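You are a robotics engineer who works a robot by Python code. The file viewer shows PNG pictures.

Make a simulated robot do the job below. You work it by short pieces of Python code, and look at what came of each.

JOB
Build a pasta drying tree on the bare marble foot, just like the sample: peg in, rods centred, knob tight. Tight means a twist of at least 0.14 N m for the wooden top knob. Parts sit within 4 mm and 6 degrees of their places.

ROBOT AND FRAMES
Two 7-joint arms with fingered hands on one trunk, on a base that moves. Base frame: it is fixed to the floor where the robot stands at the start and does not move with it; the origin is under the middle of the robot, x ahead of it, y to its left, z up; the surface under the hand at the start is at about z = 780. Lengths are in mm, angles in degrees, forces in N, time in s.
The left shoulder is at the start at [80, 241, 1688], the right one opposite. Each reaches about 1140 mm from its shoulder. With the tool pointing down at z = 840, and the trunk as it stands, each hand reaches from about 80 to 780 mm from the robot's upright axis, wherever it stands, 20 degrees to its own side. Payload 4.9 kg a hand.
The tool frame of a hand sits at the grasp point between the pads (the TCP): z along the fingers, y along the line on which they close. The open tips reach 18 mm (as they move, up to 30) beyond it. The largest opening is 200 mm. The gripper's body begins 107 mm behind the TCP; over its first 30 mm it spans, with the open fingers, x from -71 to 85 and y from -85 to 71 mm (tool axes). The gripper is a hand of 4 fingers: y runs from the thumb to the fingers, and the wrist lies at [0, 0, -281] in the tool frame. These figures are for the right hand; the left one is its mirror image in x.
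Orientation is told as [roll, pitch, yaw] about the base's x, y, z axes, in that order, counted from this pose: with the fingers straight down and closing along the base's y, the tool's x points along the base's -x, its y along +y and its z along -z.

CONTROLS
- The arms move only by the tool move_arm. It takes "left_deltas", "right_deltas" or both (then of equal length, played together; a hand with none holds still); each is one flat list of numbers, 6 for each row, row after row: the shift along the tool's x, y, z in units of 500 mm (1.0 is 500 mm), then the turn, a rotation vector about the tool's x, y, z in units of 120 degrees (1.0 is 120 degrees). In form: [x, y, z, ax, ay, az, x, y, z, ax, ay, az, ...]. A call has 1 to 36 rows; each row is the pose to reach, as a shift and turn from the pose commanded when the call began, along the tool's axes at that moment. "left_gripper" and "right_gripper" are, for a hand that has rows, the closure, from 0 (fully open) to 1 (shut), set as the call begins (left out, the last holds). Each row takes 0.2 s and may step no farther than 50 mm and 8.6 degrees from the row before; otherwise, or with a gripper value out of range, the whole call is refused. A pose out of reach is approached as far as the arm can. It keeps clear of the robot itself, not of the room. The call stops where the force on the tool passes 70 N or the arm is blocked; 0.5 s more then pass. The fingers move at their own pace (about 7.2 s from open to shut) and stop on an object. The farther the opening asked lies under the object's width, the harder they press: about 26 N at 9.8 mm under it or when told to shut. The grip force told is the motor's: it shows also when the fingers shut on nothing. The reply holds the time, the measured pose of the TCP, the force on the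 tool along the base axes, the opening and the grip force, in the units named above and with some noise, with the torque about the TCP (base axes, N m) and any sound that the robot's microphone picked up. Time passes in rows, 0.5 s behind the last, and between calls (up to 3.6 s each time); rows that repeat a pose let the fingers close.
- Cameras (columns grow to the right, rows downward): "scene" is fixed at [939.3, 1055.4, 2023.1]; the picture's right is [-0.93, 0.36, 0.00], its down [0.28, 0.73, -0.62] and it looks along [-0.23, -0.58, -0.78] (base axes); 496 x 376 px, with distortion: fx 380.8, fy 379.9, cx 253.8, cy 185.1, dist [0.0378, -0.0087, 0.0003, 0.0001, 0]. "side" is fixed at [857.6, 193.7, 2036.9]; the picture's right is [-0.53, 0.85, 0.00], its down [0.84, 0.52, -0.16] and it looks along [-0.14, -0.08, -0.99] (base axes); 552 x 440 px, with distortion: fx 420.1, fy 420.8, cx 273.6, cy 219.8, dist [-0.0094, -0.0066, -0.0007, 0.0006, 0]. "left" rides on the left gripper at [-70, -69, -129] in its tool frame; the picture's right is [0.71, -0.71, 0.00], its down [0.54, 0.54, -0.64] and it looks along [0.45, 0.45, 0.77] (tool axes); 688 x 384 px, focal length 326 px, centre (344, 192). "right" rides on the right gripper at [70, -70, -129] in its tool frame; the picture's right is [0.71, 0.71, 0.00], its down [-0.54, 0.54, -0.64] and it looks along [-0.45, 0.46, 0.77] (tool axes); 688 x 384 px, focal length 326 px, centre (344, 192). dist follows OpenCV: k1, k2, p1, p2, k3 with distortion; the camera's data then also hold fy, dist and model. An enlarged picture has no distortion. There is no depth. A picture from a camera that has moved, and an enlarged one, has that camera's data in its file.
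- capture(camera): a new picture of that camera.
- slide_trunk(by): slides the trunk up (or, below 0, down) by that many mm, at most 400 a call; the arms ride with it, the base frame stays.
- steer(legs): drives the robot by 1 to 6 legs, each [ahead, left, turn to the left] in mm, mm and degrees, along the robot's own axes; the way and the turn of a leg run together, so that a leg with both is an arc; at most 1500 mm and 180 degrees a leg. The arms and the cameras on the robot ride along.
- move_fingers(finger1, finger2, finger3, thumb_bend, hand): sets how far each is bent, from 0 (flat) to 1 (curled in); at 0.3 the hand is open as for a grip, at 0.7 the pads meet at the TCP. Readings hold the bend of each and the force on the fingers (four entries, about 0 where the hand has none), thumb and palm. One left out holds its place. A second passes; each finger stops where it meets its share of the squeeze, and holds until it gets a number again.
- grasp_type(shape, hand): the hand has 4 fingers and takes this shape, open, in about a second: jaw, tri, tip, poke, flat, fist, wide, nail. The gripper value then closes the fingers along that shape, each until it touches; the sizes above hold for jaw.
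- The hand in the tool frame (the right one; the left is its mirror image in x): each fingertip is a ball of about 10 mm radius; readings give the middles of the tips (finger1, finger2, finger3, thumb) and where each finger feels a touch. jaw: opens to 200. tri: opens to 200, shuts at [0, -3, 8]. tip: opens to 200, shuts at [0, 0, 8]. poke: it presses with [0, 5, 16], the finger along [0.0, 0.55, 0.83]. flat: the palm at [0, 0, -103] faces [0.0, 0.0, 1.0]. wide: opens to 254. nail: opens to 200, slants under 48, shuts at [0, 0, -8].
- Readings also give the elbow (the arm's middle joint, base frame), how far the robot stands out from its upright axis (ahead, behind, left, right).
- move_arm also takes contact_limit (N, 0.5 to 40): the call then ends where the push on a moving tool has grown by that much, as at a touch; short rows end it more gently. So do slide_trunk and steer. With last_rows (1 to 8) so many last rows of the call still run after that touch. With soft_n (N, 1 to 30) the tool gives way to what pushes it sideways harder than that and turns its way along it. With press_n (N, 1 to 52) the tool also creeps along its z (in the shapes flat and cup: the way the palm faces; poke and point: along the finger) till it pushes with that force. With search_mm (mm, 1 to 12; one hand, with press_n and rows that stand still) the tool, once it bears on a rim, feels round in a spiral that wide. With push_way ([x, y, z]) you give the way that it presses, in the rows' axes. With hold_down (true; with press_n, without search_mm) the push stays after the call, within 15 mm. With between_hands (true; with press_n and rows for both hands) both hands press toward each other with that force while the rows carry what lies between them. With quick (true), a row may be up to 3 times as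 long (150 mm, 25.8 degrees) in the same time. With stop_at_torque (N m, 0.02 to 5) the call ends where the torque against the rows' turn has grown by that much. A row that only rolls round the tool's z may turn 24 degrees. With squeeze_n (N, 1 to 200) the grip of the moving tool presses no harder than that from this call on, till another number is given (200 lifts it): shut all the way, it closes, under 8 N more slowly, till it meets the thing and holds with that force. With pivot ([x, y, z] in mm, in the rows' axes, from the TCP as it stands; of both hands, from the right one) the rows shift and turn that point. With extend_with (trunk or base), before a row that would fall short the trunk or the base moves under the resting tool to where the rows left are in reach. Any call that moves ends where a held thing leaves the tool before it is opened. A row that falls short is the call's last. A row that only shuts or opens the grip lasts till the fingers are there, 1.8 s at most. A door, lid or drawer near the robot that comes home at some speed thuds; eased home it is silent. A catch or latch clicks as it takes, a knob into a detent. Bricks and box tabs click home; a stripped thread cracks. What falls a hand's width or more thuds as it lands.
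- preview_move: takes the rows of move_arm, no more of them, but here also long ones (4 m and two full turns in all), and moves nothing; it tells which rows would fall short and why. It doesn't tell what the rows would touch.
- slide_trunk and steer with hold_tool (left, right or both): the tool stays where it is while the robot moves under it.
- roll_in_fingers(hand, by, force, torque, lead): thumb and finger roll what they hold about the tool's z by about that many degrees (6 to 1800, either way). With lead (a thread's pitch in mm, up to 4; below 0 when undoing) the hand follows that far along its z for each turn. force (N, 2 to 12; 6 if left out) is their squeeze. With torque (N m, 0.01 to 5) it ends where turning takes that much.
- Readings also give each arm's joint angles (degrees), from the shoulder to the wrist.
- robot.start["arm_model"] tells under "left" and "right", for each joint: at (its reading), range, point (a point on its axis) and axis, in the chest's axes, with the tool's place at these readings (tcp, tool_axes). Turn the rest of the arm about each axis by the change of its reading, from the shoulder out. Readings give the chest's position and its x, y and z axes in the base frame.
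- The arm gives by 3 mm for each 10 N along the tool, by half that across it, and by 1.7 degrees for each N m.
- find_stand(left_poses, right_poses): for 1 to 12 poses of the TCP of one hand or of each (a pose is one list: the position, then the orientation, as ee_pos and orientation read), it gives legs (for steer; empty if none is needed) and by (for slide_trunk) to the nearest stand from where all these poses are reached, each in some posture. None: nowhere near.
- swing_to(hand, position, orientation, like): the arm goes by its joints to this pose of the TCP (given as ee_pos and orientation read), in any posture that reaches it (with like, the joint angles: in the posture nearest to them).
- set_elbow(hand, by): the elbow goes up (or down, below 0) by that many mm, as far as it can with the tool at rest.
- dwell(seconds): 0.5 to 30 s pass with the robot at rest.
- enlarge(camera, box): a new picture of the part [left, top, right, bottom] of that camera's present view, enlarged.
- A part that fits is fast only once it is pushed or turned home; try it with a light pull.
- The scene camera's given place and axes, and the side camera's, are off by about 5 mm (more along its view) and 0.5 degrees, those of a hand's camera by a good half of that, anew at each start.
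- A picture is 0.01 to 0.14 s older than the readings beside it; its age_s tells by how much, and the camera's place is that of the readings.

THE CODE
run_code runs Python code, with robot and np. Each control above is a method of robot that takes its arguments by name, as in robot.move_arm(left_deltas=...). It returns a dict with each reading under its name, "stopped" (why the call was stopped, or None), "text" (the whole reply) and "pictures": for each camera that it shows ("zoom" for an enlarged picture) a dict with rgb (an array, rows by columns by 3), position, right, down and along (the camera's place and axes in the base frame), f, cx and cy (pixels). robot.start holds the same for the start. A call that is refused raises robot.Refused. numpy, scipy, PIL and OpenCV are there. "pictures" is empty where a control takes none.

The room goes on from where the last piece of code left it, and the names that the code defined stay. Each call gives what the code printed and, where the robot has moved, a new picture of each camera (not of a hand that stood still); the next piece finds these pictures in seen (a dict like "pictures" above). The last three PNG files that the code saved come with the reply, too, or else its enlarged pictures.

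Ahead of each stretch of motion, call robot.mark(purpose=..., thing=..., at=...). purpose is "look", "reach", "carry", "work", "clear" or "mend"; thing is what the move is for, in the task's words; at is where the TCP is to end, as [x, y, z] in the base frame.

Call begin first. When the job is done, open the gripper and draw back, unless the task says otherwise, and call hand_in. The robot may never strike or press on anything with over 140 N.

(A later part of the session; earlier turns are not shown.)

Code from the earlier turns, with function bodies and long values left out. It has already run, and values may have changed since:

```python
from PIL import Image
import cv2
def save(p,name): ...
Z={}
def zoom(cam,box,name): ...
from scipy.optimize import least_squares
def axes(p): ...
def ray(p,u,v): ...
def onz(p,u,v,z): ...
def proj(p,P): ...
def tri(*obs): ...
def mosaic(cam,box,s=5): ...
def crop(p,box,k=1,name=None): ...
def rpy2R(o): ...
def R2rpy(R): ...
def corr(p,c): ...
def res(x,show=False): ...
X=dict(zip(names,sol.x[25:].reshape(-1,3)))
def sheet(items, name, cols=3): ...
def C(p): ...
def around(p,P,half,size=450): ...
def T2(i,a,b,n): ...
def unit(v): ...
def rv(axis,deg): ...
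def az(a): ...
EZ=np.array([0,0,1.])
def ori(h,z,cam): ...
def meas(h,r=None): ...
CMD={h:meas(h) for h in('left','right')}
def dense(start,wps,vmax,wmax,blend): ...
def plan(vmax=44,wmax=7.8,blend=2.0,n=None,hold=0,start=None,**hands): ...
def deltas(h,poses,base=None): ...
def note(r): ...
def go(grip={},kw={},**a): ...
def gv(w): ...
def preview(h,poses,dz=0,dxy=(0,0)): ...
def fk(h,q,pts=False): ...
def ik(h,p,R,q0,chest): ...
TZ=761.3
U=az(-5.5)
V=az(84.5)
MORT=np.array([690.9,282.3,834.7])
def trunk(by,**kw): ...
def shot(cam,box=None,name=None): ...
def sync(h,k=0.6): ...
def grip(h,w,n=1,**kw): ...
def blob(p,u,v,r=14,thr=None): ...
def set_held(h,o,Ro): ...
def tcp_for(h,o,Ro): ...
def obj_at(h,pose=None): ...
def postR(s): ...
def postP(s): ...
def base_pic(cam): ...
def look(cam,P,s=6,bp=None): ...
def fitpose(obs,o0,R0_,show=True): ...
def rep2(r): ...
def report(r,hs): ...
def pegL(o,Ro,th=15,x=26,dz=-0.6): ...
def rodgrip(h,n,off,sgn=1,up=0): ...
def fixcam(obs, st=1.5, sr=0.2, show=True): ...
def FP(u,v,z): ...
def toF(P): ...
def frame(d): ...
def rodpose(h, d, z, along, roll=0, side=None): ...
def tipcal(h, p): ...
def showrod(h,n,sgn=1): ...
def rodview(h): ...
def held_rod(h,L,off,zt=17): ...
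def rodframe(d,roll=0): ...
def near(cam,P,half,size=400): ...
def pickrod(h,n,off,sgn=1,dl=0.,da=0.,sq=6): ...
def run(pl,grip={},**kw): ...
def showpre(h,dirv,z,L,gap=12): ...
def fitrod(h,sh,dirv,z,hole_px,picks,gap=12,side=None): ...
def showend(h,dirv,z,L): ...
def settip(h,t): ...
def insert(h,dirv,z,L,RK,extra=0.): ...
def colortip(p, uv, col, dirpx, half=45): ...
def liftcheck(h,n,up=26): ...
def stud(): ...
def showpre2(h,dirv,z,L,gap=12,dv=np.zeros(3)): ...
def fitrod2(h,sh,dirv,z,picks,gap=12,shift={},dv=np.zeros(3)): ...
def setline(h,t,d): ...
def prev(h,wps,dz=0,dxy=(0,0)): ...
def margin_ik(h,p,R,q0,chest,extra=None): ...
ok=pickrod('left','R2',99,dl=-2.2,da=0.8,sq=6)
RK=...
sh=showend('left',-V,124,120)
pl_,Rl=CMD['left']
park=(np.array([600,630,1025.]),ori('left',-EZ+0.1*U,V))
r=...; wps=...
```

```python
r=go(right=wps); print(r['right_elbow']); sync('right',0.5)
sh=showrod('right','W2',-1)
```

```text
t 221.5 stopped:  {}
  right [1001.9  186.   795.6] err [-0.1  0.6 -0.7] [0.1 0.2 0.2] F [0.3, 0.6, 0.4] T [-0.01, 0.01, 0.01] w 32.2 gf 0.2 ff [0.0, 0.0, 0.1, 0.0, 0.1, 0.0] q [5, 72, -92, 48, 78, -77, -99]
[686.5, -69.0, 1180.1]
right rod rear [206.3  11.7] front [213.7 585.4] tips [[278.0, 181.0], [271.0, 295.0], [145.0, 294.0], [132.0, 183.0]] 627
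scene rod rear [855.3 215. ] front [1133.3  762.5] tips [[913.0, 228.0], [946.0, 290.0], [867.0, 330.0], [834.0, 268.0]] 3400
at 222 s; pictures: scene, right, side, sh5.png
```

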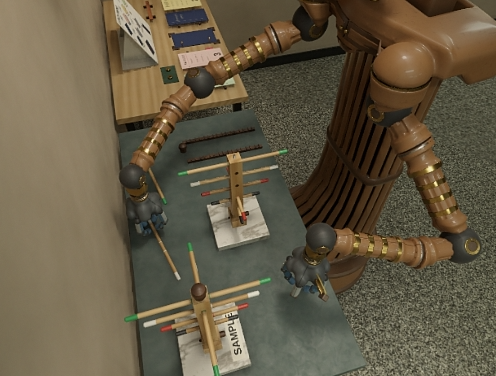

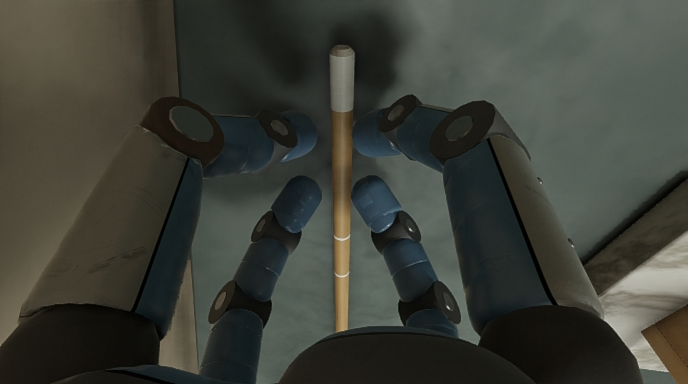

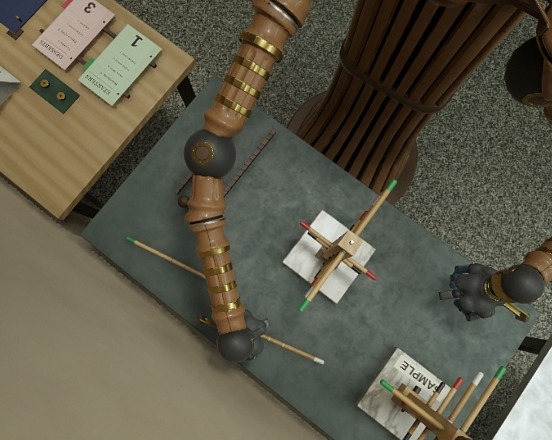

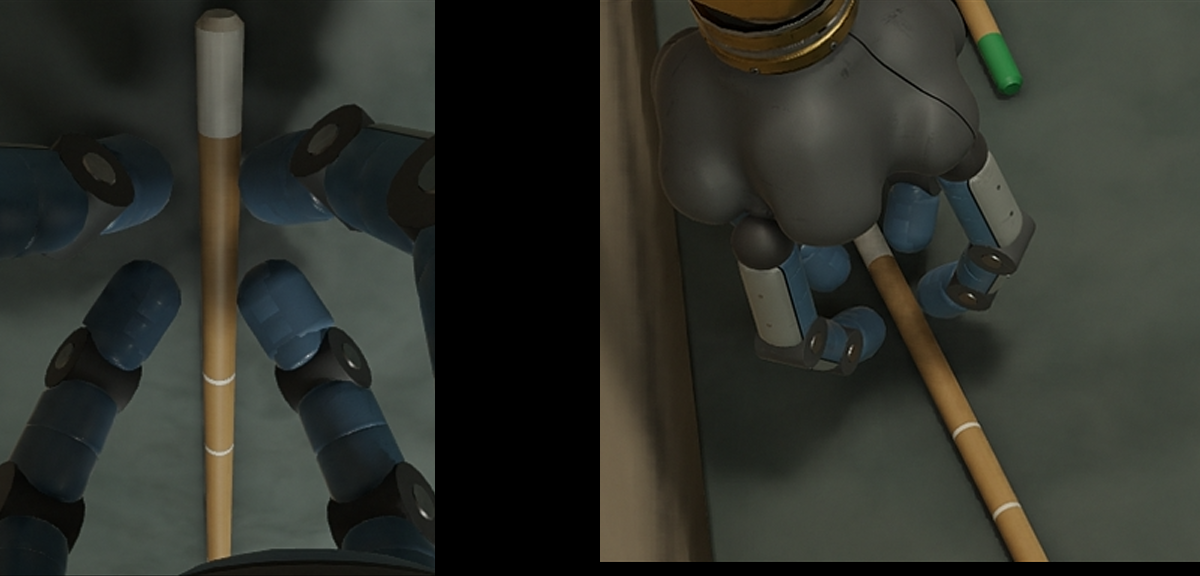

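```python
ok=pickrod('right','W2',97,sgn=-1,dl=3.2,sq=7); print(ok)
def showpre3(h,z,L,gap=12):
    H=FP(0,-20,z); tip=H-gap*V
    sh=sheet([crop(shot(h,[290,200,390,345]),[144,0,544,384],1),look('side',H-50*V),look('side',H-190*V),look('scene',H-90*V),look('scene',H-280*V)],'sh5',3)
    for q in sh: print(q['cam'],'hole',proj(C(q),H),'tip',proj(C(q),tip),'band',proj(C(q),tip-30*V),'ring1',proj(C(q),tip-(L-22)*V),'ring2',proj(C(q),tip-(L+22)*V),'rear',proj(C(q),tip-2*L*V))
    return sh
if ok:
    RK=frame(V)
    robot.mark(purpose='carry',thing='white rod',at=tcp_for('right',FP(0,-32,188),RK)[0].tolist())
    t,sh=liftcheck('right','W2'); save(sh[0],'b.png')
    if np.linalg.norm(t-obj_at('right')[0])<14:
        settip('right',t)
        wps=[tcp_for('right',FP(212,-55,135),RK)+(34,),tcp_for('right',FP(14,-47,189),RK)+(32,),tcp_for('right',FP(0,-33,189),RK)+(8,)]
        if prev('right',wps):
            r=go(right=wps,wmax=6.5); print(r['right_elbow'])
            sh=showpre3('right',188,150)
```

```text
t 223.6 stopped: stopped in row 8 (right hand): the force on the tool changed by as much as was asked; the commanded pose now l {'right_touch': [None, None, None, [0.7, -27.2, 19.0]]}
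  right [999.4 184.5 779.1] err [ 0.6 -0.4  5.8] [0.1 0.1 0.1] F [0.1, -0.7, -0.1] T [-0.03, -0.02, -0.04] w 32.4 gf 0.1 ff [0.0, 0.0, 0.0, 0.1, 0.8, 0.1] q [5, 72, -94, 47, 79, -75, -99]
t 225.5 stopped:  {'right_mean force': [0.04, -0.15, 2.28], 'right_touch': [[11.1, -2.8, 12.2], [-3.5, 11.2, 11.8], [-9.9, 5.0, 11.4], [4.3, -11.0, 10.8]]}
  right [998.8 184.  780.8] err [-0.6 -0.5  1.7] [0.1 0.  0. ] F [0.3, 0.1, 3.8] T [0.0, -0.01, -0.03] w 18.1 gf 5.3 ff [3.3, 2.6, 2.5, 0.0, 3.2, 0.1] q [5, 72, -94, 48, 79, -75, -99]
  tips [[15.9, 0.7, 6.3], [0.4, 14.2, 5.6], [-14.7, -1.5, 7.2], [0.1, -15.5, 7.7]] [0.69, 0.69, 0.69, 0.66]
True
t 227.2 stopped:  {'right_touch': [[10.1, -2.7, 15.4], [-2.1, 12.1, 14.6], [-12.1, 3.5, 16.1], [2.9, -11.7, 12.4]]}
  right [999.  184.6 806. ] err [-0.4  0.1  0.9] [ 0.1 -0.1 -0. ] F [0.5, 0.2, -0.3] T [-0.01, 0.0, -0.02] w 17.1 gf 6.8 ff [3.5, 3.6, 3.5, 0.0, 3.8, 0.0] q [6, 73, -93, 51, 79, -77, -98]
scene tip expected [280.  256.3] band middle [271.2 239.2] 659
side tip expected [924.4 260. ] band middle [900.1 249.6] 1082
tip [960.2 428.2 788.9] [0.1 0.1] [-0.3 -0.1 -0.1]
tip moved by [-0.3 -0.1 -0.1]
['every row is in reach']
t 231.9 stopped:  {'right_touch': [[10.9, -1.4, 14.0], [-1.5, 11.3, 15.3], [-12.2, 2.7, 15.8], [3.3, -10.6, 11.6]]}
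  right [ 661.8    6.4 1039.4] err [-2.3  2.5 -0.8] [-0.1  0.   0.1] F [0.2, 0.0, 0.7] T [-0.02, -0.01, 0.0] w 17.1 gf 6.8 ff [3.6, 3.4, 3.2, 0.0, 3.8, 0.0] q [51, 86, -87, 135, 89, -95, -46]
[572.0, -400.1, 1284.6]
right hole [194.6 430.2] tip [194.3 416.9] band [193.5 380.8] ring1 [190. 224.] ring2 [187.8 124.6] rear [ 176.3 -394.2]
side hole [924.3 295. ] tip [900.4 277.1] band [840.8 232.4] ring1 [648.4  88.1] ring2 [563.1  24.2] rear [ 319.1 -158.7]
side hole [1752.4  501.8] tip [1728.5  483.8] band [1668.8  439.1] ring1 [1476.2  294.6] ring2 [1390.8  230.7] rear [1146.6   47.5]
scene hole [285.3 740.9] tip [280.2 725.6] band [267.4 687.9] ring1 [228.1 571.7] ring2 [211.5 522.7] rear [166.5 389.9]
scene hole [908.7 949.3] tip [903.5 933.9] band [890.7 896.2] ring1 [851.3 779.9] ring2 [834.7 730.8] rear [789.7 597.8]
at 232 s; pictures: scene, right, side, b.png, sh5.png
```

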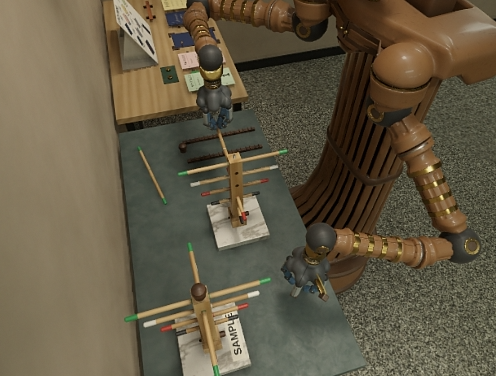

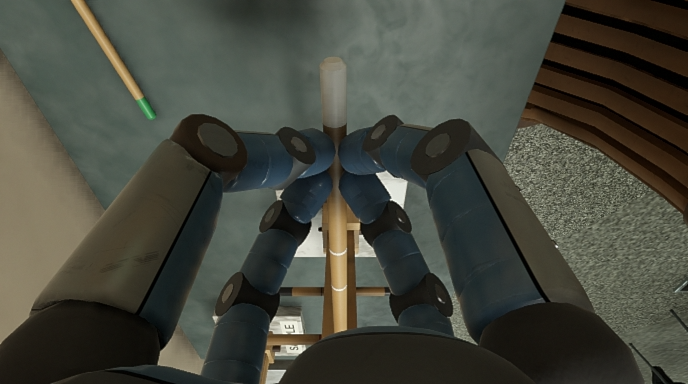

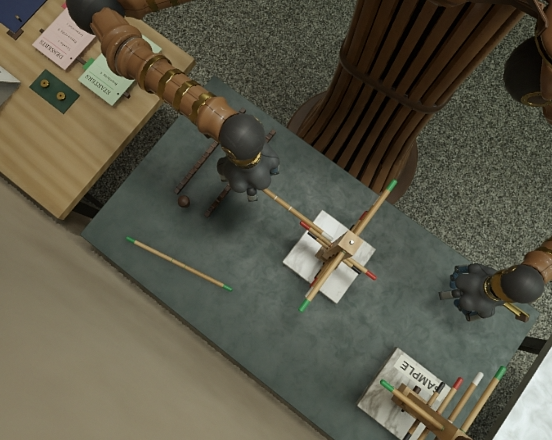

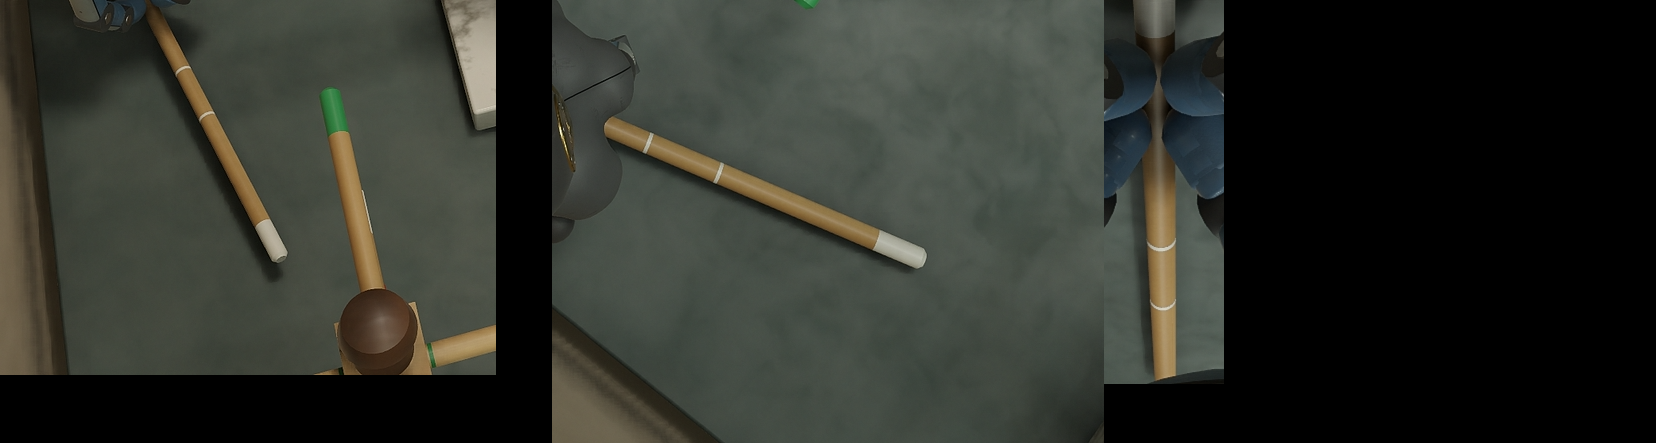

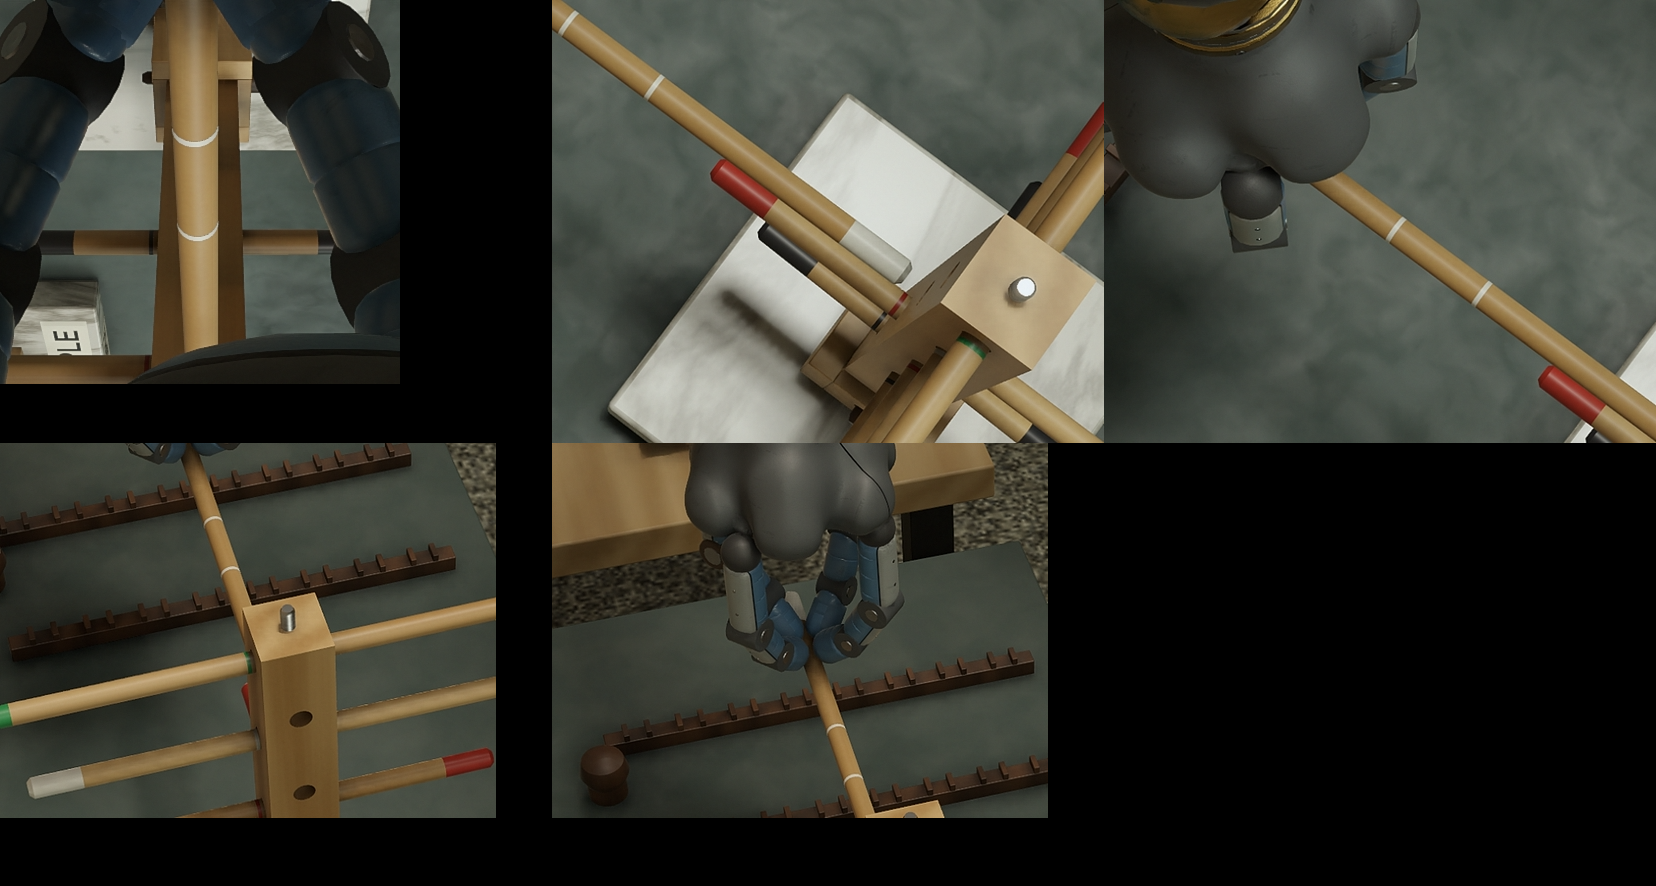

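```python
def ringpx(p,uv,col,r=16):
    u,v=np.round(uv).astype(int); w=np.asarray(p['rgb'])[v-r:v+r+1,u-r:u+r+1].astype(float)
    wt=np.clip(w[...,2]-0.55*w[...,0]-22,0,None)*(w[...,0]>110) if col=='W' else np.clip(w[...,1]-1.0*w[...,0]-5,0,None)*(w[...,1]>1.2*w[...,2])
    yy,xx=np.mgrid[-r:r+1,-r:r+1]; return np.array([u+(wt*xx).sum()/wt.sum(),v+(wt*yy).sum()/wt.sum()])
def ring3d(obs,d,col,shift):
    px=[ringpx(p,uv,col) for p,uv in obs]
    def f(P):
        o=[]
        for (p,_),c,s_ in zip(obs,px,shift):
            q=C(p); n=q['position']-P; n=unit(n-d*(n@d)); o+=list(proj(q,P+4.7*n)+s_-c)
        return o
    s1=least_squares(f,FP(0,-150,200)); return s1.x,s1.fun
sc=C(sh[3]); sd=C(sh[1])
e1=np.mean([blob(sh[3],*uv,16)[0]-proj(sc,FP(0,20,z)) for z,uv in((252,(301,719)),(188,(304,792)))],0)
e2=np.mean([np.array(uv)-proj(sd,FP(*P)) for P,uv in(((-20,-20,305),(1005,214)),((20,-20,305),(941,304)),((20,20,305),(1031,369)),((-20,20,305),(1097,280)))],0); print(e1,e2,stud())
for a,b in(((1483,295),(230,570)),((1397,230),(212,521))):
    P,e=ring3d([(sh[2],a),(sh[3],b)],V,'W',[e2*0.65,e1]); print(toF(P),e)
p,R=meas('right'); print('grip',toF(p+16.5*R[:,2]))
old=dict(rgb=np.array(Image.open('b.png'))[:384,1104:1224]); new=crop(rodview('right'),[0,0,240,768],.5)
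for q in(old,new):
    col=np.asarray(q['rgb'])[:70,44:58].astype(float).mean(1); g=col[:,2]/col[:,0]; k=np.nonzero(g<0.72)[0][0]
    print(ringpx(q,(57,247),'W'),ringpx(q,(59,306),'W'),k-1+(g[k-1]-.72)/(g[k-1]-g[k]))
print('tip by hand',toF(obj_at('right',meas('right'))[0]))
sheet([near('side',FP(0,-26,188),45,500)],'a');
```

```text
[ 1.  -1.3] [ 2.1 -3.5] (array([ -1.9,  -0.1, 318. ]), np.int64(231))
[  -1.7 -158.4  186.6] [-0.2  0.2  0.4 -0.1]
[  -1.4 -202.5  187.6] [-0.2  0.2  0.4 -0.1]
grip [  -2.5 -277.4  188.2]
[ 58.3 247.3] [ 59.8 306.8] 37.904547614656
[ 57.6 247.5] [ 59.1 307.1] 37.639319829957486
tip by hand [ -2.9 -30.7 187.6]
at 232 s; pictures: a.png
```

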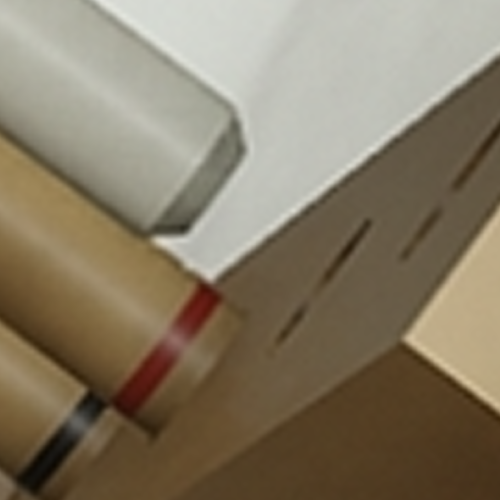

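```python
sync('right',0.6)
setline('right',FP(-1.0,-30.4,186.8),unit(V+0.003*U-0.005*EZ))
r=insert('right',V,188,150,RK,0); print(r['right_elbow'])
def showend2(z,L):
    H=FP(0,0,z)
    return sheet([near('right',H-20*V+4*EZ,130,330),near('scene',H+20*V,35,330),near('side',H-20*V,35,330)],'sh5',3)
sh=showend2(188,150)
```

```text
t 233.8 stopped: stopped in row 6 (right hand): the force on the tool changed by as much as was asked; the commanded pose now l {'right_touch': [[11.1, 0.0, 13.4], [-0.5, 9.7, 13.0], [-10.3, 0.1, 13.7], [2.1, -11.4, 13.3]]}
  right [ 665.    23.  1039.5] err [ -16.7 -161.7   -0.2] [ 0.   0.1 -0. ] F [0.0, -0.7, -0.3] T [-0.02, -0.02, 0.01] w 17.2 gf 7.4 ff [4.6, 4.7, 4.4, 0.0, 4.4, 0.0] q [49, 85, -87, 134, 89, -95, -45]
[ -1.  -12.6 187.9]
[585.7, -385.3, 1279.3]
at 234 s; pictures: scene, right, side, sh5.png
```

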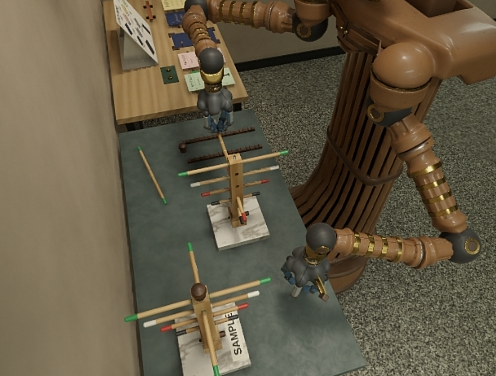

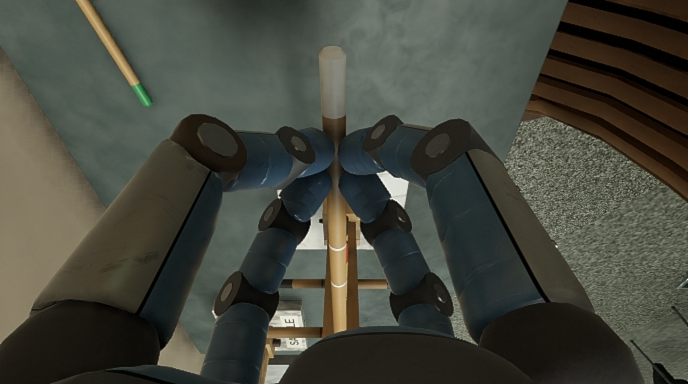

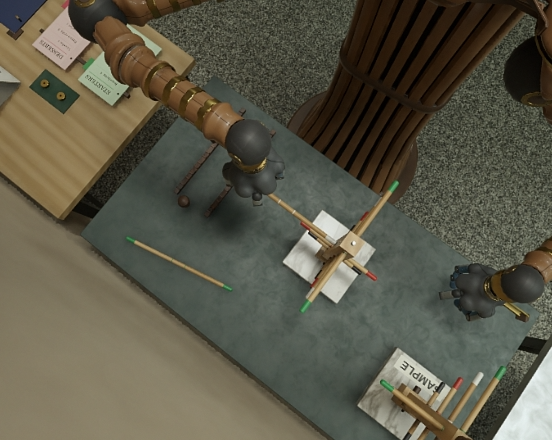

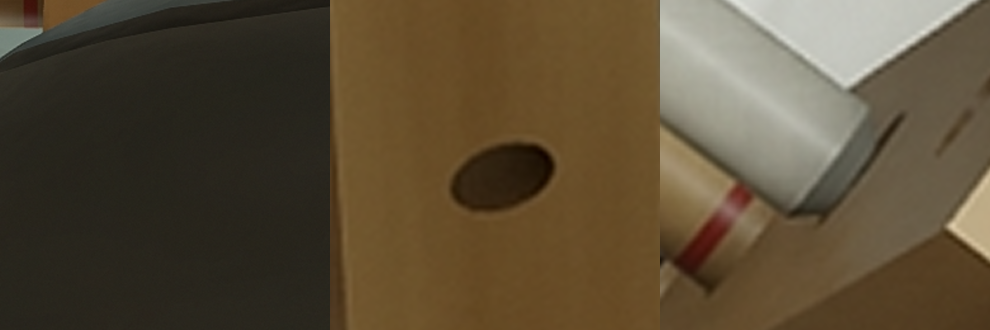

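```python
sh=showpre3('right',188,150,gap=-1.5)
sc=C(sh[3]); sd=C(sh[1]); print(stud())
def rings(z,L,col,gap,e1,e2):
    out=[]
    for s0 in (L-22,L+22):
        P0=FP(-1,-20-gap-s0,z-1); a=look('side',P0); b=look('scene',P0); ob=[]
        for q in(a,b): ob.append((q,ringpx(q,ringpx(q,proj(C(q),P0),col),col)))
        P,e=ring3d(ob,V,col,[e2,e1]); out.append(P); print('ring',s0,toF(P),e)
    return out
rg=rings(188,150,'W',-1.5,e1,e2*0.65)
p,R=meas('right'); print('grip',toF(p+15.5*R[:,2]))
m=mosaic('right',[250,35,430,345],4); Z['m']=m; save(m,'a.png')
q=near('scene',FP(-2,-318,189),25,300); save(q,'b.png'); print(proj(C(q),FP(-2,-315.5,189)),proj(C(q),FP(-2,-315.5,190)),q['f'])
```

```text
right hole [195.6 403.1] tip [195.6 404.9] band [195.  368.6] ring1 [192.4 210.6] ring2 [190.8 110.1] rear [ 182.1 -418.3]
side hole [924.3 295. ] tip [927.3 297.3] band [867.6 252.5] ring1 [674.6 107.8] ring2 [589.2  43.7] rear [ 344.6 -139.7]
side hole [1752.4  501.8] tip [1755.4  504. ] band [1695.6  459.2] ring1 [1502.5  314.4] ring2 [1416.9  250.2] rear [1172.1   66.6]
scene hole [285.3 740.9] tip [286.  742.9] band [273.1 704.7] ring1 [233.3 587.2] ring2 [216.5 537.5] rear [171.  403.2]
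scene hole [908.7 949.3] tip [909.4 951.2] band [896.4 913. ] ring1 [856.6 795.3] ring2 [839.8 745.6] rear [794.2 611.1]
(array([ -2.1,   4.2, 318. ]), np.int64(230))
ring 128 [   0.1 -145.7  186.5] [-0.   0.1  0.1 -0. ]
ring 172 [   0.5 -189.9  186.9] [-0.2  0.3  0.5 -0.2]
grip [  -0.9 -260.5  189.3]
[156.1 162.9] [155.5 155.8] 13815.0
at 234 s; pictures: sh5.png, a.png, b.png
```

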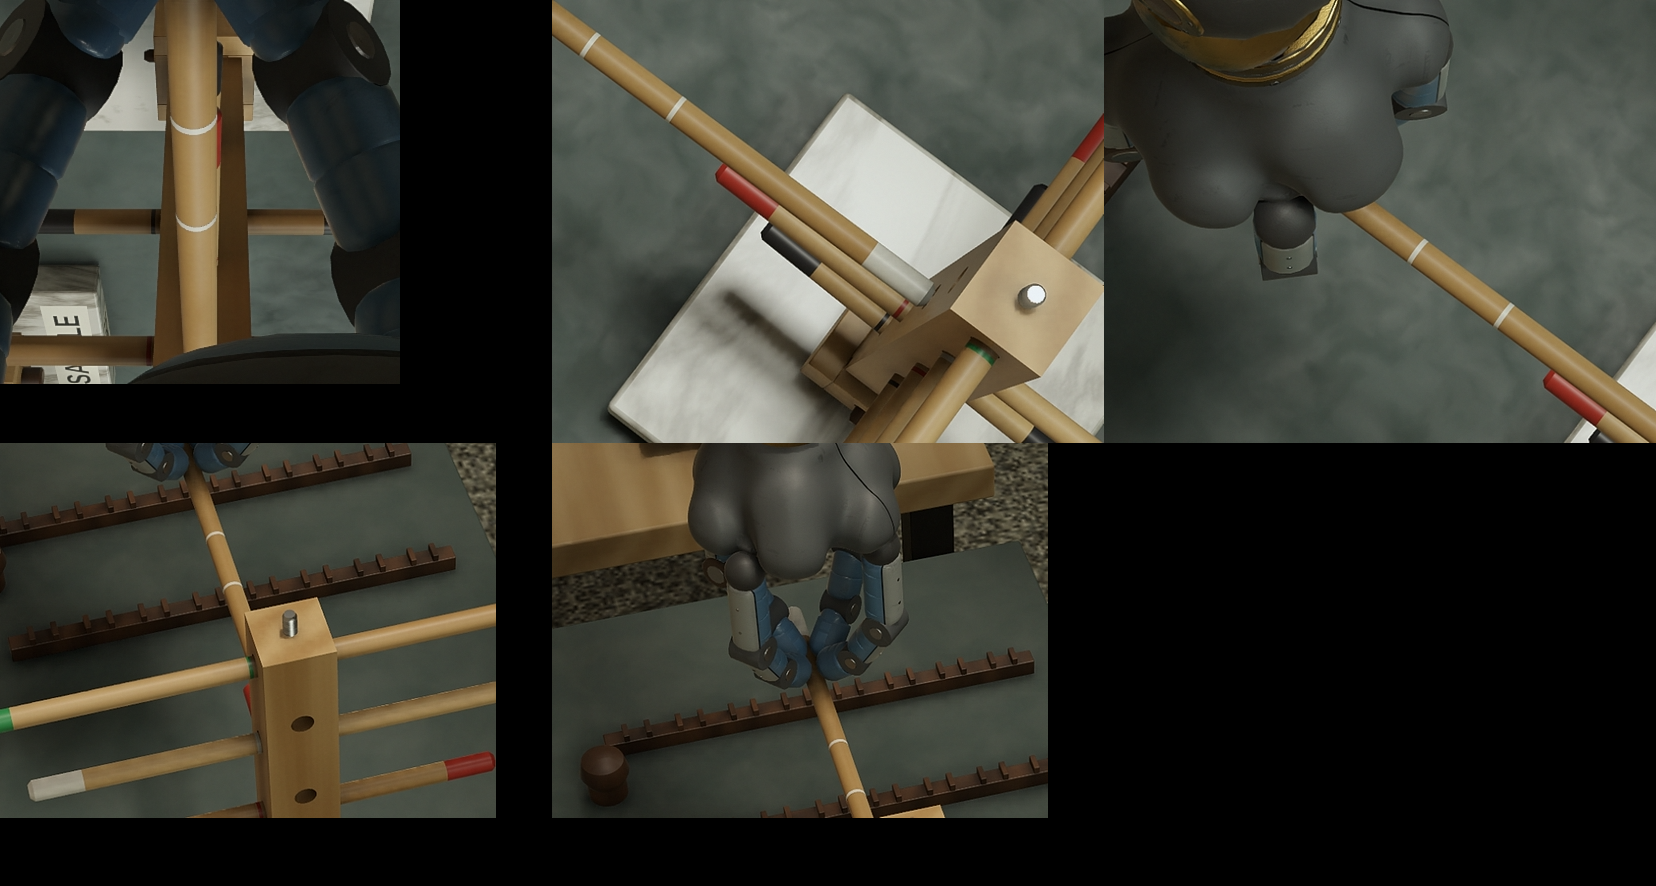

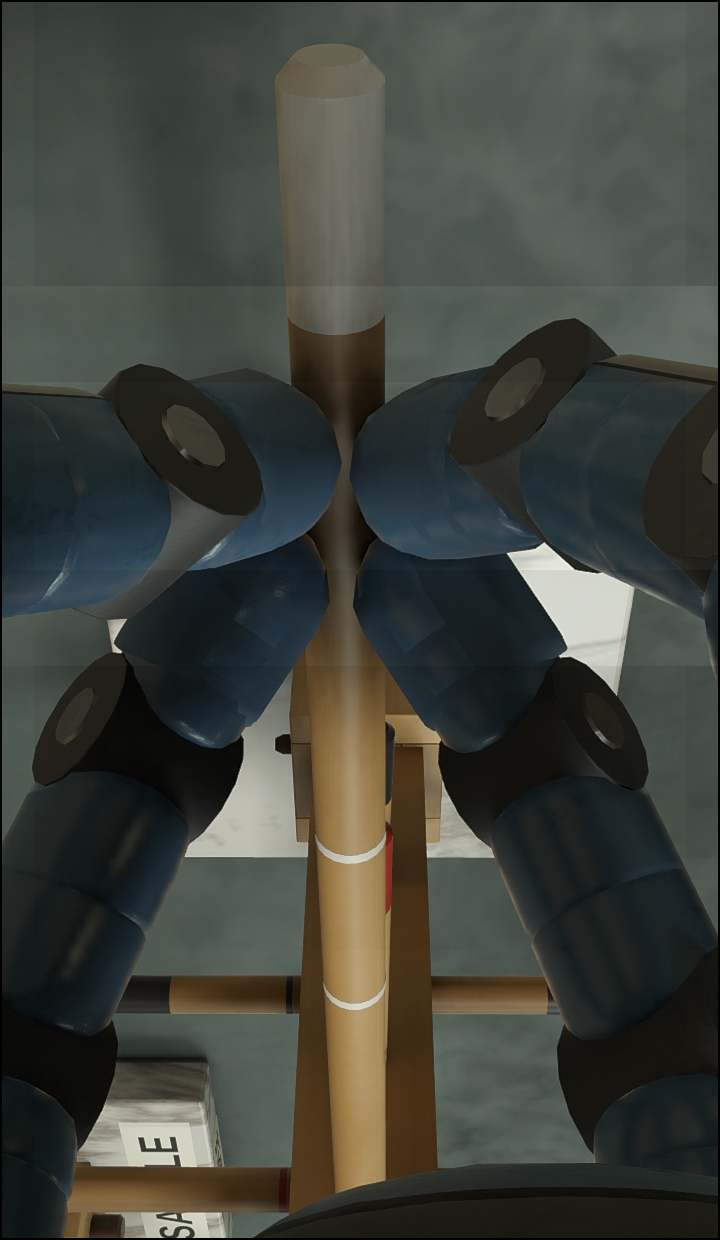

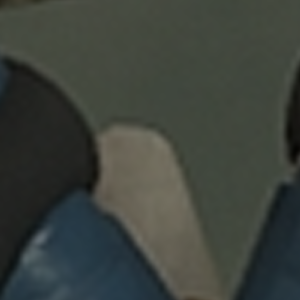

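```python
m=Z['m']; q0=C(m)
wo=[(FP(40,98,-44.7),857),(FP(40,1.2,91.6),995),(FP(40,2,155.6),1189),(FP(-20,-34.4,0),743),(FP(24,34.4,0),841),(FP(33,0,-19.7),744)]
ro=[(297,6,98),(270,6,335),(172,6,859.5),(128,6,1007),(300,0,56)]
for usetip in (0,1):
    def f(x):
        q=corr(q0,[0,x[0],x[1],x[2],0,0]); t=FP(0,x[3],x[4]); d=unit(V+np.radians(x[5])*EZ)
        return np.r_[[(proj(q,P)[1]-v)/1.0 for P,v in wo],[(proj(q,t-s0*d+h*EZ)[1]-v)/0.8 for s0,h,v in ro],x[0]/2,x[1]/2,x[2]/0.5,usetip*(x[3]+17.0)/0.5]
    s1=least_squares(f,[0,0,0,-17,188,0]); print(np.round(s1.x,2).tolist(),s1.fun,np.sqrt(np.diag(np.linalg.inv(s1.jac.T@s1.jac))).round(2).tolist())
```

```text
[-11.62, -12.72, -0.68, -31.6, 191.53, 0.01] [  1.5   3.2  -0.4 -16.7   5.2   7.2   4.7  -1.4   0.4  -0.1  -3.6  -5.8  -6.4  -1.4  -0. ] [1.29, 1.0, 0.14, 1.15, 0.77, 0.27]
[-0.78, -3.74, 0.32, -19.43, 186.58, -0.52] [  4.8   2.6   2.7 -21.8   5.1   4.7   4.8  -3.1  -0.3   0.7  -1.7  -0.4  -1.9   0.6  -4.9] [0.87, 0.61, 0.11, 0.46, 0.65, 0.27]
at 234 s; pictures: none, as the robot has not moved
```

```python
wo=[(FP(40,98,-44.7),857,3),(FP(40,1.2,91.6),995,1.5),(FP(40,2,155.6),1189,1.5),(FP(-24,-20.3,0),743,1.5),(FP(-15,-34.4,0),716,2),(FP(24,34.4,0),841,2),(FP(33,0,-19.7),744,1.5)]
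for usetip in (0,1):
    def f(x):
        q=corr(q0,[0,x[0],x[1],x[2],0,0]); t=FP(0,x[3],x[4]); d=unit(V+np.radians(x[5])*EZ)
        ro=[(300-x[6],6,98),(300-x[7],6,335),(172,6,859.5),(128,6,1007),(300,0,56)]
        return np.r_[[(proj(q,P)[1]-v)/w for P,v,w in wo],[(proj(q,t-s0*d+h*EZ)[1]-v)/0.8 for s0,h,v in ro],x[0]/3,x[1]/3,x[2]/0.5,usetip*(x[3]+17.3)/0.5,(x[6]-3.3)/.5,(x[7]-30)/.2]
    s1=least_squares(f,[0,0,0,-17,188,0,3,30]); print(np.round(s1.x,2).tolist(),s1.fun,np.sqrt(np.diag(np.linalg.inv(s1.jac.T@s1.jac))).round(2).tolist())
```

```text
[-0.39, -0.48, 0.11, -16.62, 184.87, -0.62, 2.46, 30.06] [ 0.1 -0.7  0.4  0.4 -0.1  0.3 -0.3  0.3 -0.1  0.1 -0.1 -0.2 -0.1 -0.2  0.2  0.  -1.7  0.3] [2.09, 1.43, 0.24, 1.68, 1.13, 0.41, 0.11, 0.15]
[-1.01, -0.93, 0.05, -17.24, 185.15, -0.57, 2.45, 30.05] [-0.  -0.7  0.2  0.6  0.   0.2 -0.3  0.3 -0.1  0.2 -0.1 -0.2 -0.3 -0.3  0.1  0.1 -1.7  0.2] [1.34, 0.84, 0.18, 0.48, 0.88, 0.39, 0.11, 0.15]
at 234 s; pictures: none, as the robot has not moved
```

```python
setline('right',FP(-0.3,-17.5,185.1),unit(V-0.004*U-0.0105*EZ))
robot.mark(purpose='mend',thing='white rod',at=tcp_for('right',FP(0,-24,188),RK)[0].tolist())
r=go(right=[(CMD['right'][0]-4*V,None,3),tcp_for('right',FP(-0.3,-24,188),RK)+(2,)],blend=0)
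print(stud()); rg=rings(188,150,'W',4,e1,e2*0.65)
p,R=meas('right'); print('grip',toF(p+17*R[:,2]))
m=mosaic('right',[250,35,430,345],4); Z['m2']=m
def vshift(a,b,box):
    x0,y0,x1,y1=box; A=np.asarray(a['rgb'])[y0:y1,x0:x1].astype(np.float32); B=np.asarray(b['rgb'])[max(0,y0-30):y1+40,x0-14:x1+14].astype(np.float32)
    c=cv2.matchTemplate(B,A,cv2.TM_CCOEFF_NORMED); j,i=np.unravel_index(c.argmax(),c.shape)
    dj=0.5*(c[j-1,i]-c[j+1,i])/(c[j-1,i]-2*c[j,i]+c[j+1,i]) if 0<j<c.shape[0]-1 else 0
    return j+dj-(y0-max(0,y0-30)),i-14,c.max()
boxes=dict(end=(270,36,392,110),band=(285,305,390,350),r2=(318,825,384,875),r1=(325,975,385,1020),marble=(200,840,290,872),K=(175,962,280,1026),R=(110,1155,265,1200),peg=(270,728,296,760))
dv={k:vshift(Z['m'],m,b) for k,b in boxes.items()}; print({k:np.round(v,2).tolist() for k,v in dv.items()})
q0=C(m); wo=[(FP(40,98,-44.7),857+dv['marble'][0],3),(FP(40,0,91.6),995+dv['K'][0],1.5),(FP(40,0,155.6),1189+dv['R'][0],1.5),(FP(33,0,-19.7),744+dv['peg'][0],1.5)]
def f(x):
    q=corr(q0,[0,x[0],x[1],x[2],0,0]); t=FP(0,x[3],x[4]); d=unit(V+np.radians(x[5])*EZ)
    ro=[(297.55,6,98+dv['end'][0]),(269.95,6,335+dv['band'][0]),(172,6,859.5+dv['r2'][0]),(128,6,1007+dv['r1'][0])]
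    return np.r_[[(proj(q,P)[1]-v)/w for P,v,w in wo],[(proj(q,t-s0*d+h*EZ)[1]-v)/0.8 for s0,h,v in ro],(x[0]+1)/1.5,(x[1]+1)/1.5,x[2]/0.3,(x[3]-toF(rg[0])[1]-128)/0.5]
s1=least_squares(f,[0,0,0,-24,188,0]); print(np.round(s1.x,2).tolist(),s1.fun)
sheet([near('side',FP(0,-22,188),45,400)],'a');
```

```text
t 234.7 stopped:  {'right_touch': [[10.5, 0.0, 13.1], [0.5, 10.0, 12.9], [-10.2, -1.0, 13.3], [2.3, -12.4, 12.1]]}
  right [ 664.3   14.7 1039.9] err [ 0.9 -1.7  0.1] [-0.  -0.1 -0.3] F [-0.3, -0.2, 0.1] T [0.0, -0.02, 0.01] w 17.2 gf 6.8 ff [4.8, 4.6, 4.4, 0.0, 4.3, 0.0] q [50, 85, -86, 134, 89, -95, -45]
(array([ -2. ,   0.5, 318. ]), np.int64(229))
ring 128 [   1.1 -152.6  188. ] [-0.1  0.1  0.2 -0.1]
ring 172 [   1.1 -196.7  188.4] [-0.2  0.3  0.6 -0.2]
grip [  -0.8 -268.6  188.2]
{'end': [1.93, 1.0, 0.98], 'band': [1.8, 1.0, 1.0], 'r2': [-1.18, -1.0, 0.99], 'r1': [-2.36, -1.0, 0.97], 'marble': [1.2, 10.0, 0.99], 'K': [0.14, 7.0, 1.0], 'R': [-3.63, 11.0, 0.98], 'peg': [3.33, 7.0, 0.98]}
[-1.31, -1.16, 0.08, -24.58, 187.28, -0.58] [-0.1 -0.5  0.3  0.2  0.1 -0.2  0.3 -0.2 -0.2 -0.1  0.3  0. ]
at 235 s; pictures: scene, right, side, a.png
```

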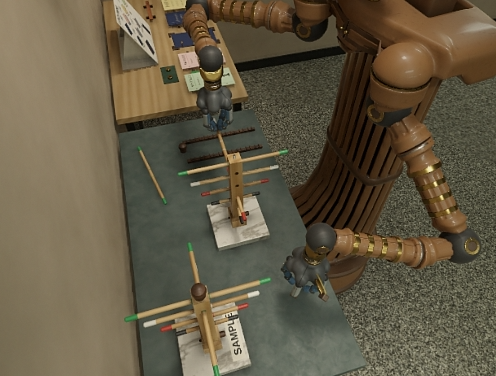

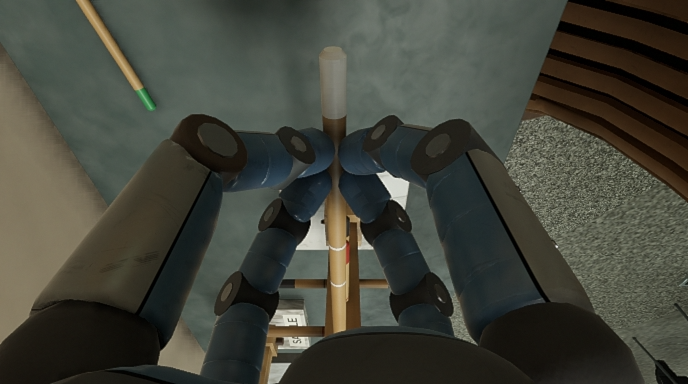

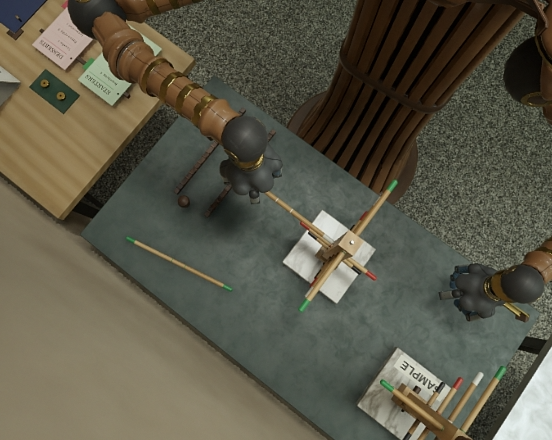

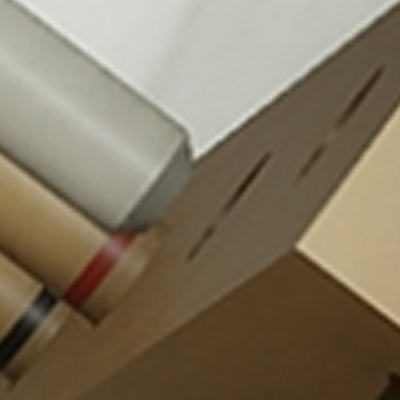

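```python
setline('right',FP(2.5,-24.6,187.2),unit(V+0.006*U-0.008*EZ))
robot.mark(purpose='work',thing='white rod',at=tcp_for('right',FP(0,150,188),RK)[0].tolist())
pl=plan(right=[tcp_for('right',FP(0,-23.5,188),RK)+(0.7,),tcp_for('right',FP(0,-14,188),RK)+(2,),tcp_for('right',FP(0,140,188),RK)+(9,),tcp_for('right',FP(0,149.5,188),RK)+(4,)],blend=1)
r=run(pl,contact_limit=3); print(toF(obj_at('right',meas('right'))[0]),r['right_elbow'])
sh=showend2(188,150)
```

```text
t 243.3 stopped:  {'right_touch': [[10.7, -0.5, 12.6], [-0.3, 9.6, 13.4], [-10.3, -0.1, 14.2], [3.1, -12.2, 13.3]]}
  right [ 678.7  190.3 1039.8] err [-0.3  0.6  1.1] [-0.2 -0.  -0.2] F [-0.6, -0.7, 0.0] T [-0.01, 0.03, 0.02] w 17.2 gf 6.8 ff [4.6, 4.5, 4.4, 0.1, 4.1, 0.0] q [26, 85, -86, 122, 88, -95, -33]
[  0.6 150.  188.2] [680.2, -231.8, 1282.6]
at 243 s; pictures: scene, right, side, sh5.png
```

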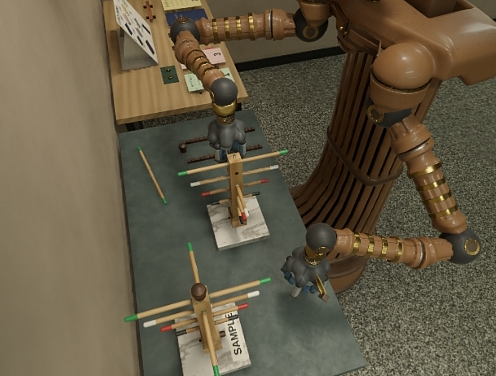

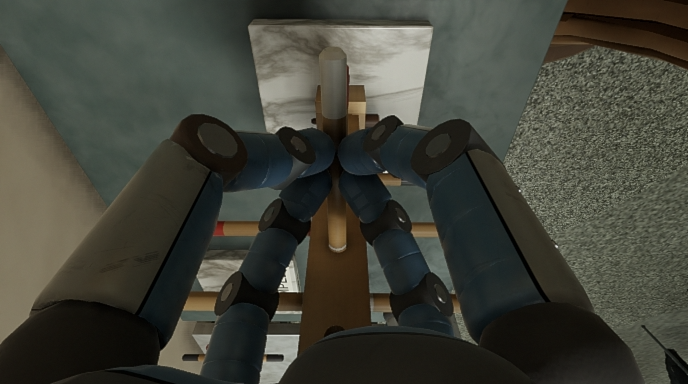

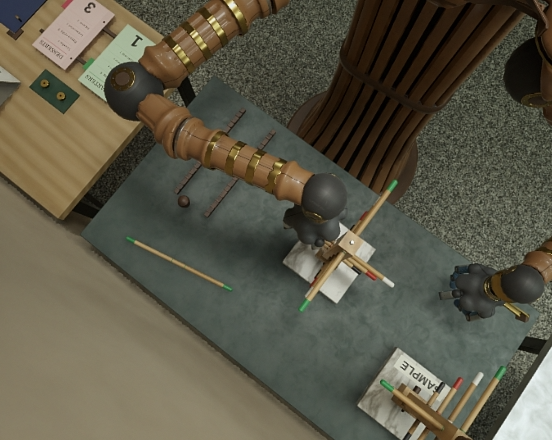

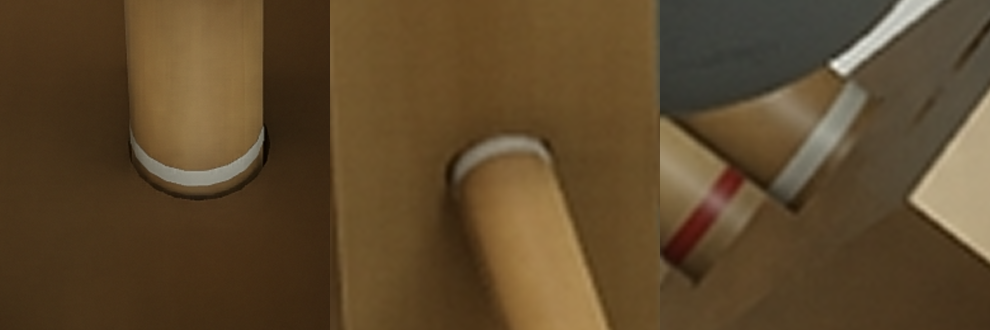

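```python
pr,Rr=CMD['right']
robot.mark(purpose='clear',thing='white rod',at=(pr-30*V+25*EZ).tolist())
r=grip('right',28)
robot.mark(purpose='reach',thing='green rod',at=rodgrip('right','G2',78,-1)[0].tolist())
wps=[(pr-8*V+18*EZ,None,11),(pr-50*V+25*EZ+45*U,None,30),rodgrip('right','G2',78,-1,up=62),rodgrip('right','G2',78,-1,up=18)+(15,)]
if prev('right',wps):
    r=go(right=wps,grip={'right':gv(32)}); sync('right',0.5)
    sheet([near('side',FP(0,-20,188),45,250),near('scene',FP(0,20,188),35,250)],'b')
    sh=showrod('right','G2',-1)
```

```text
t 244.2 stopped:  {'right_mean force': [0.0, -0.04, -0.29]}
  right [ 678.8  190.2 1039.9] err [-0.2  0.5  1.2] [-0.2 -0.2 -0.2] F [0.1, 0.4, 0.0] T [0.02, -0.03, 0.0] w 28.2 gf 0.0 ff [0.0, 0.0, 0.0, 0.0, 0.0, 0.0] q [26, 85, -86, 122, 88, -95, -33]
  tips [[23.4, 0.1, 7.9], [0.1, 24.0, 7.9], [-24.0, -0.2, 8.5], [0.0, -23.8, 8.5]] [0.65, 0.64, 0.64, 0.64]
['every row is in reach']
t 248.3 stopped:  {}
  right [ 957.5 -168.   796.7] err [ 0.3 -2.2  0.4] [-0.1 -0.2 -0.1] F [-0.2, -0.4, 0.0] T [-0.03, 0.03, -0.02] w 31.4 gf 0.1 ff [0.0, 0.0, 0.1, 0.0, 0.0, 0.0] q [45, 73, -98, 74, 76, -77, -109]
right rod rear [ 194.9 -248.1] front [213.3 594.9] tips [[273.0, 180.0], [269.0, 292.0], [139.0, 290.0], [133.0, 182.0]] 627
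scene rod rear [841.5 180. ] front [1083.1  685.7] tips [[917.0, 243.0], [943.0, 292.0], [868.0, 317.0], [848.0, 268.0]] 3400
at 248 s; pictures: scene, right, side, b.png, sh5.png
```

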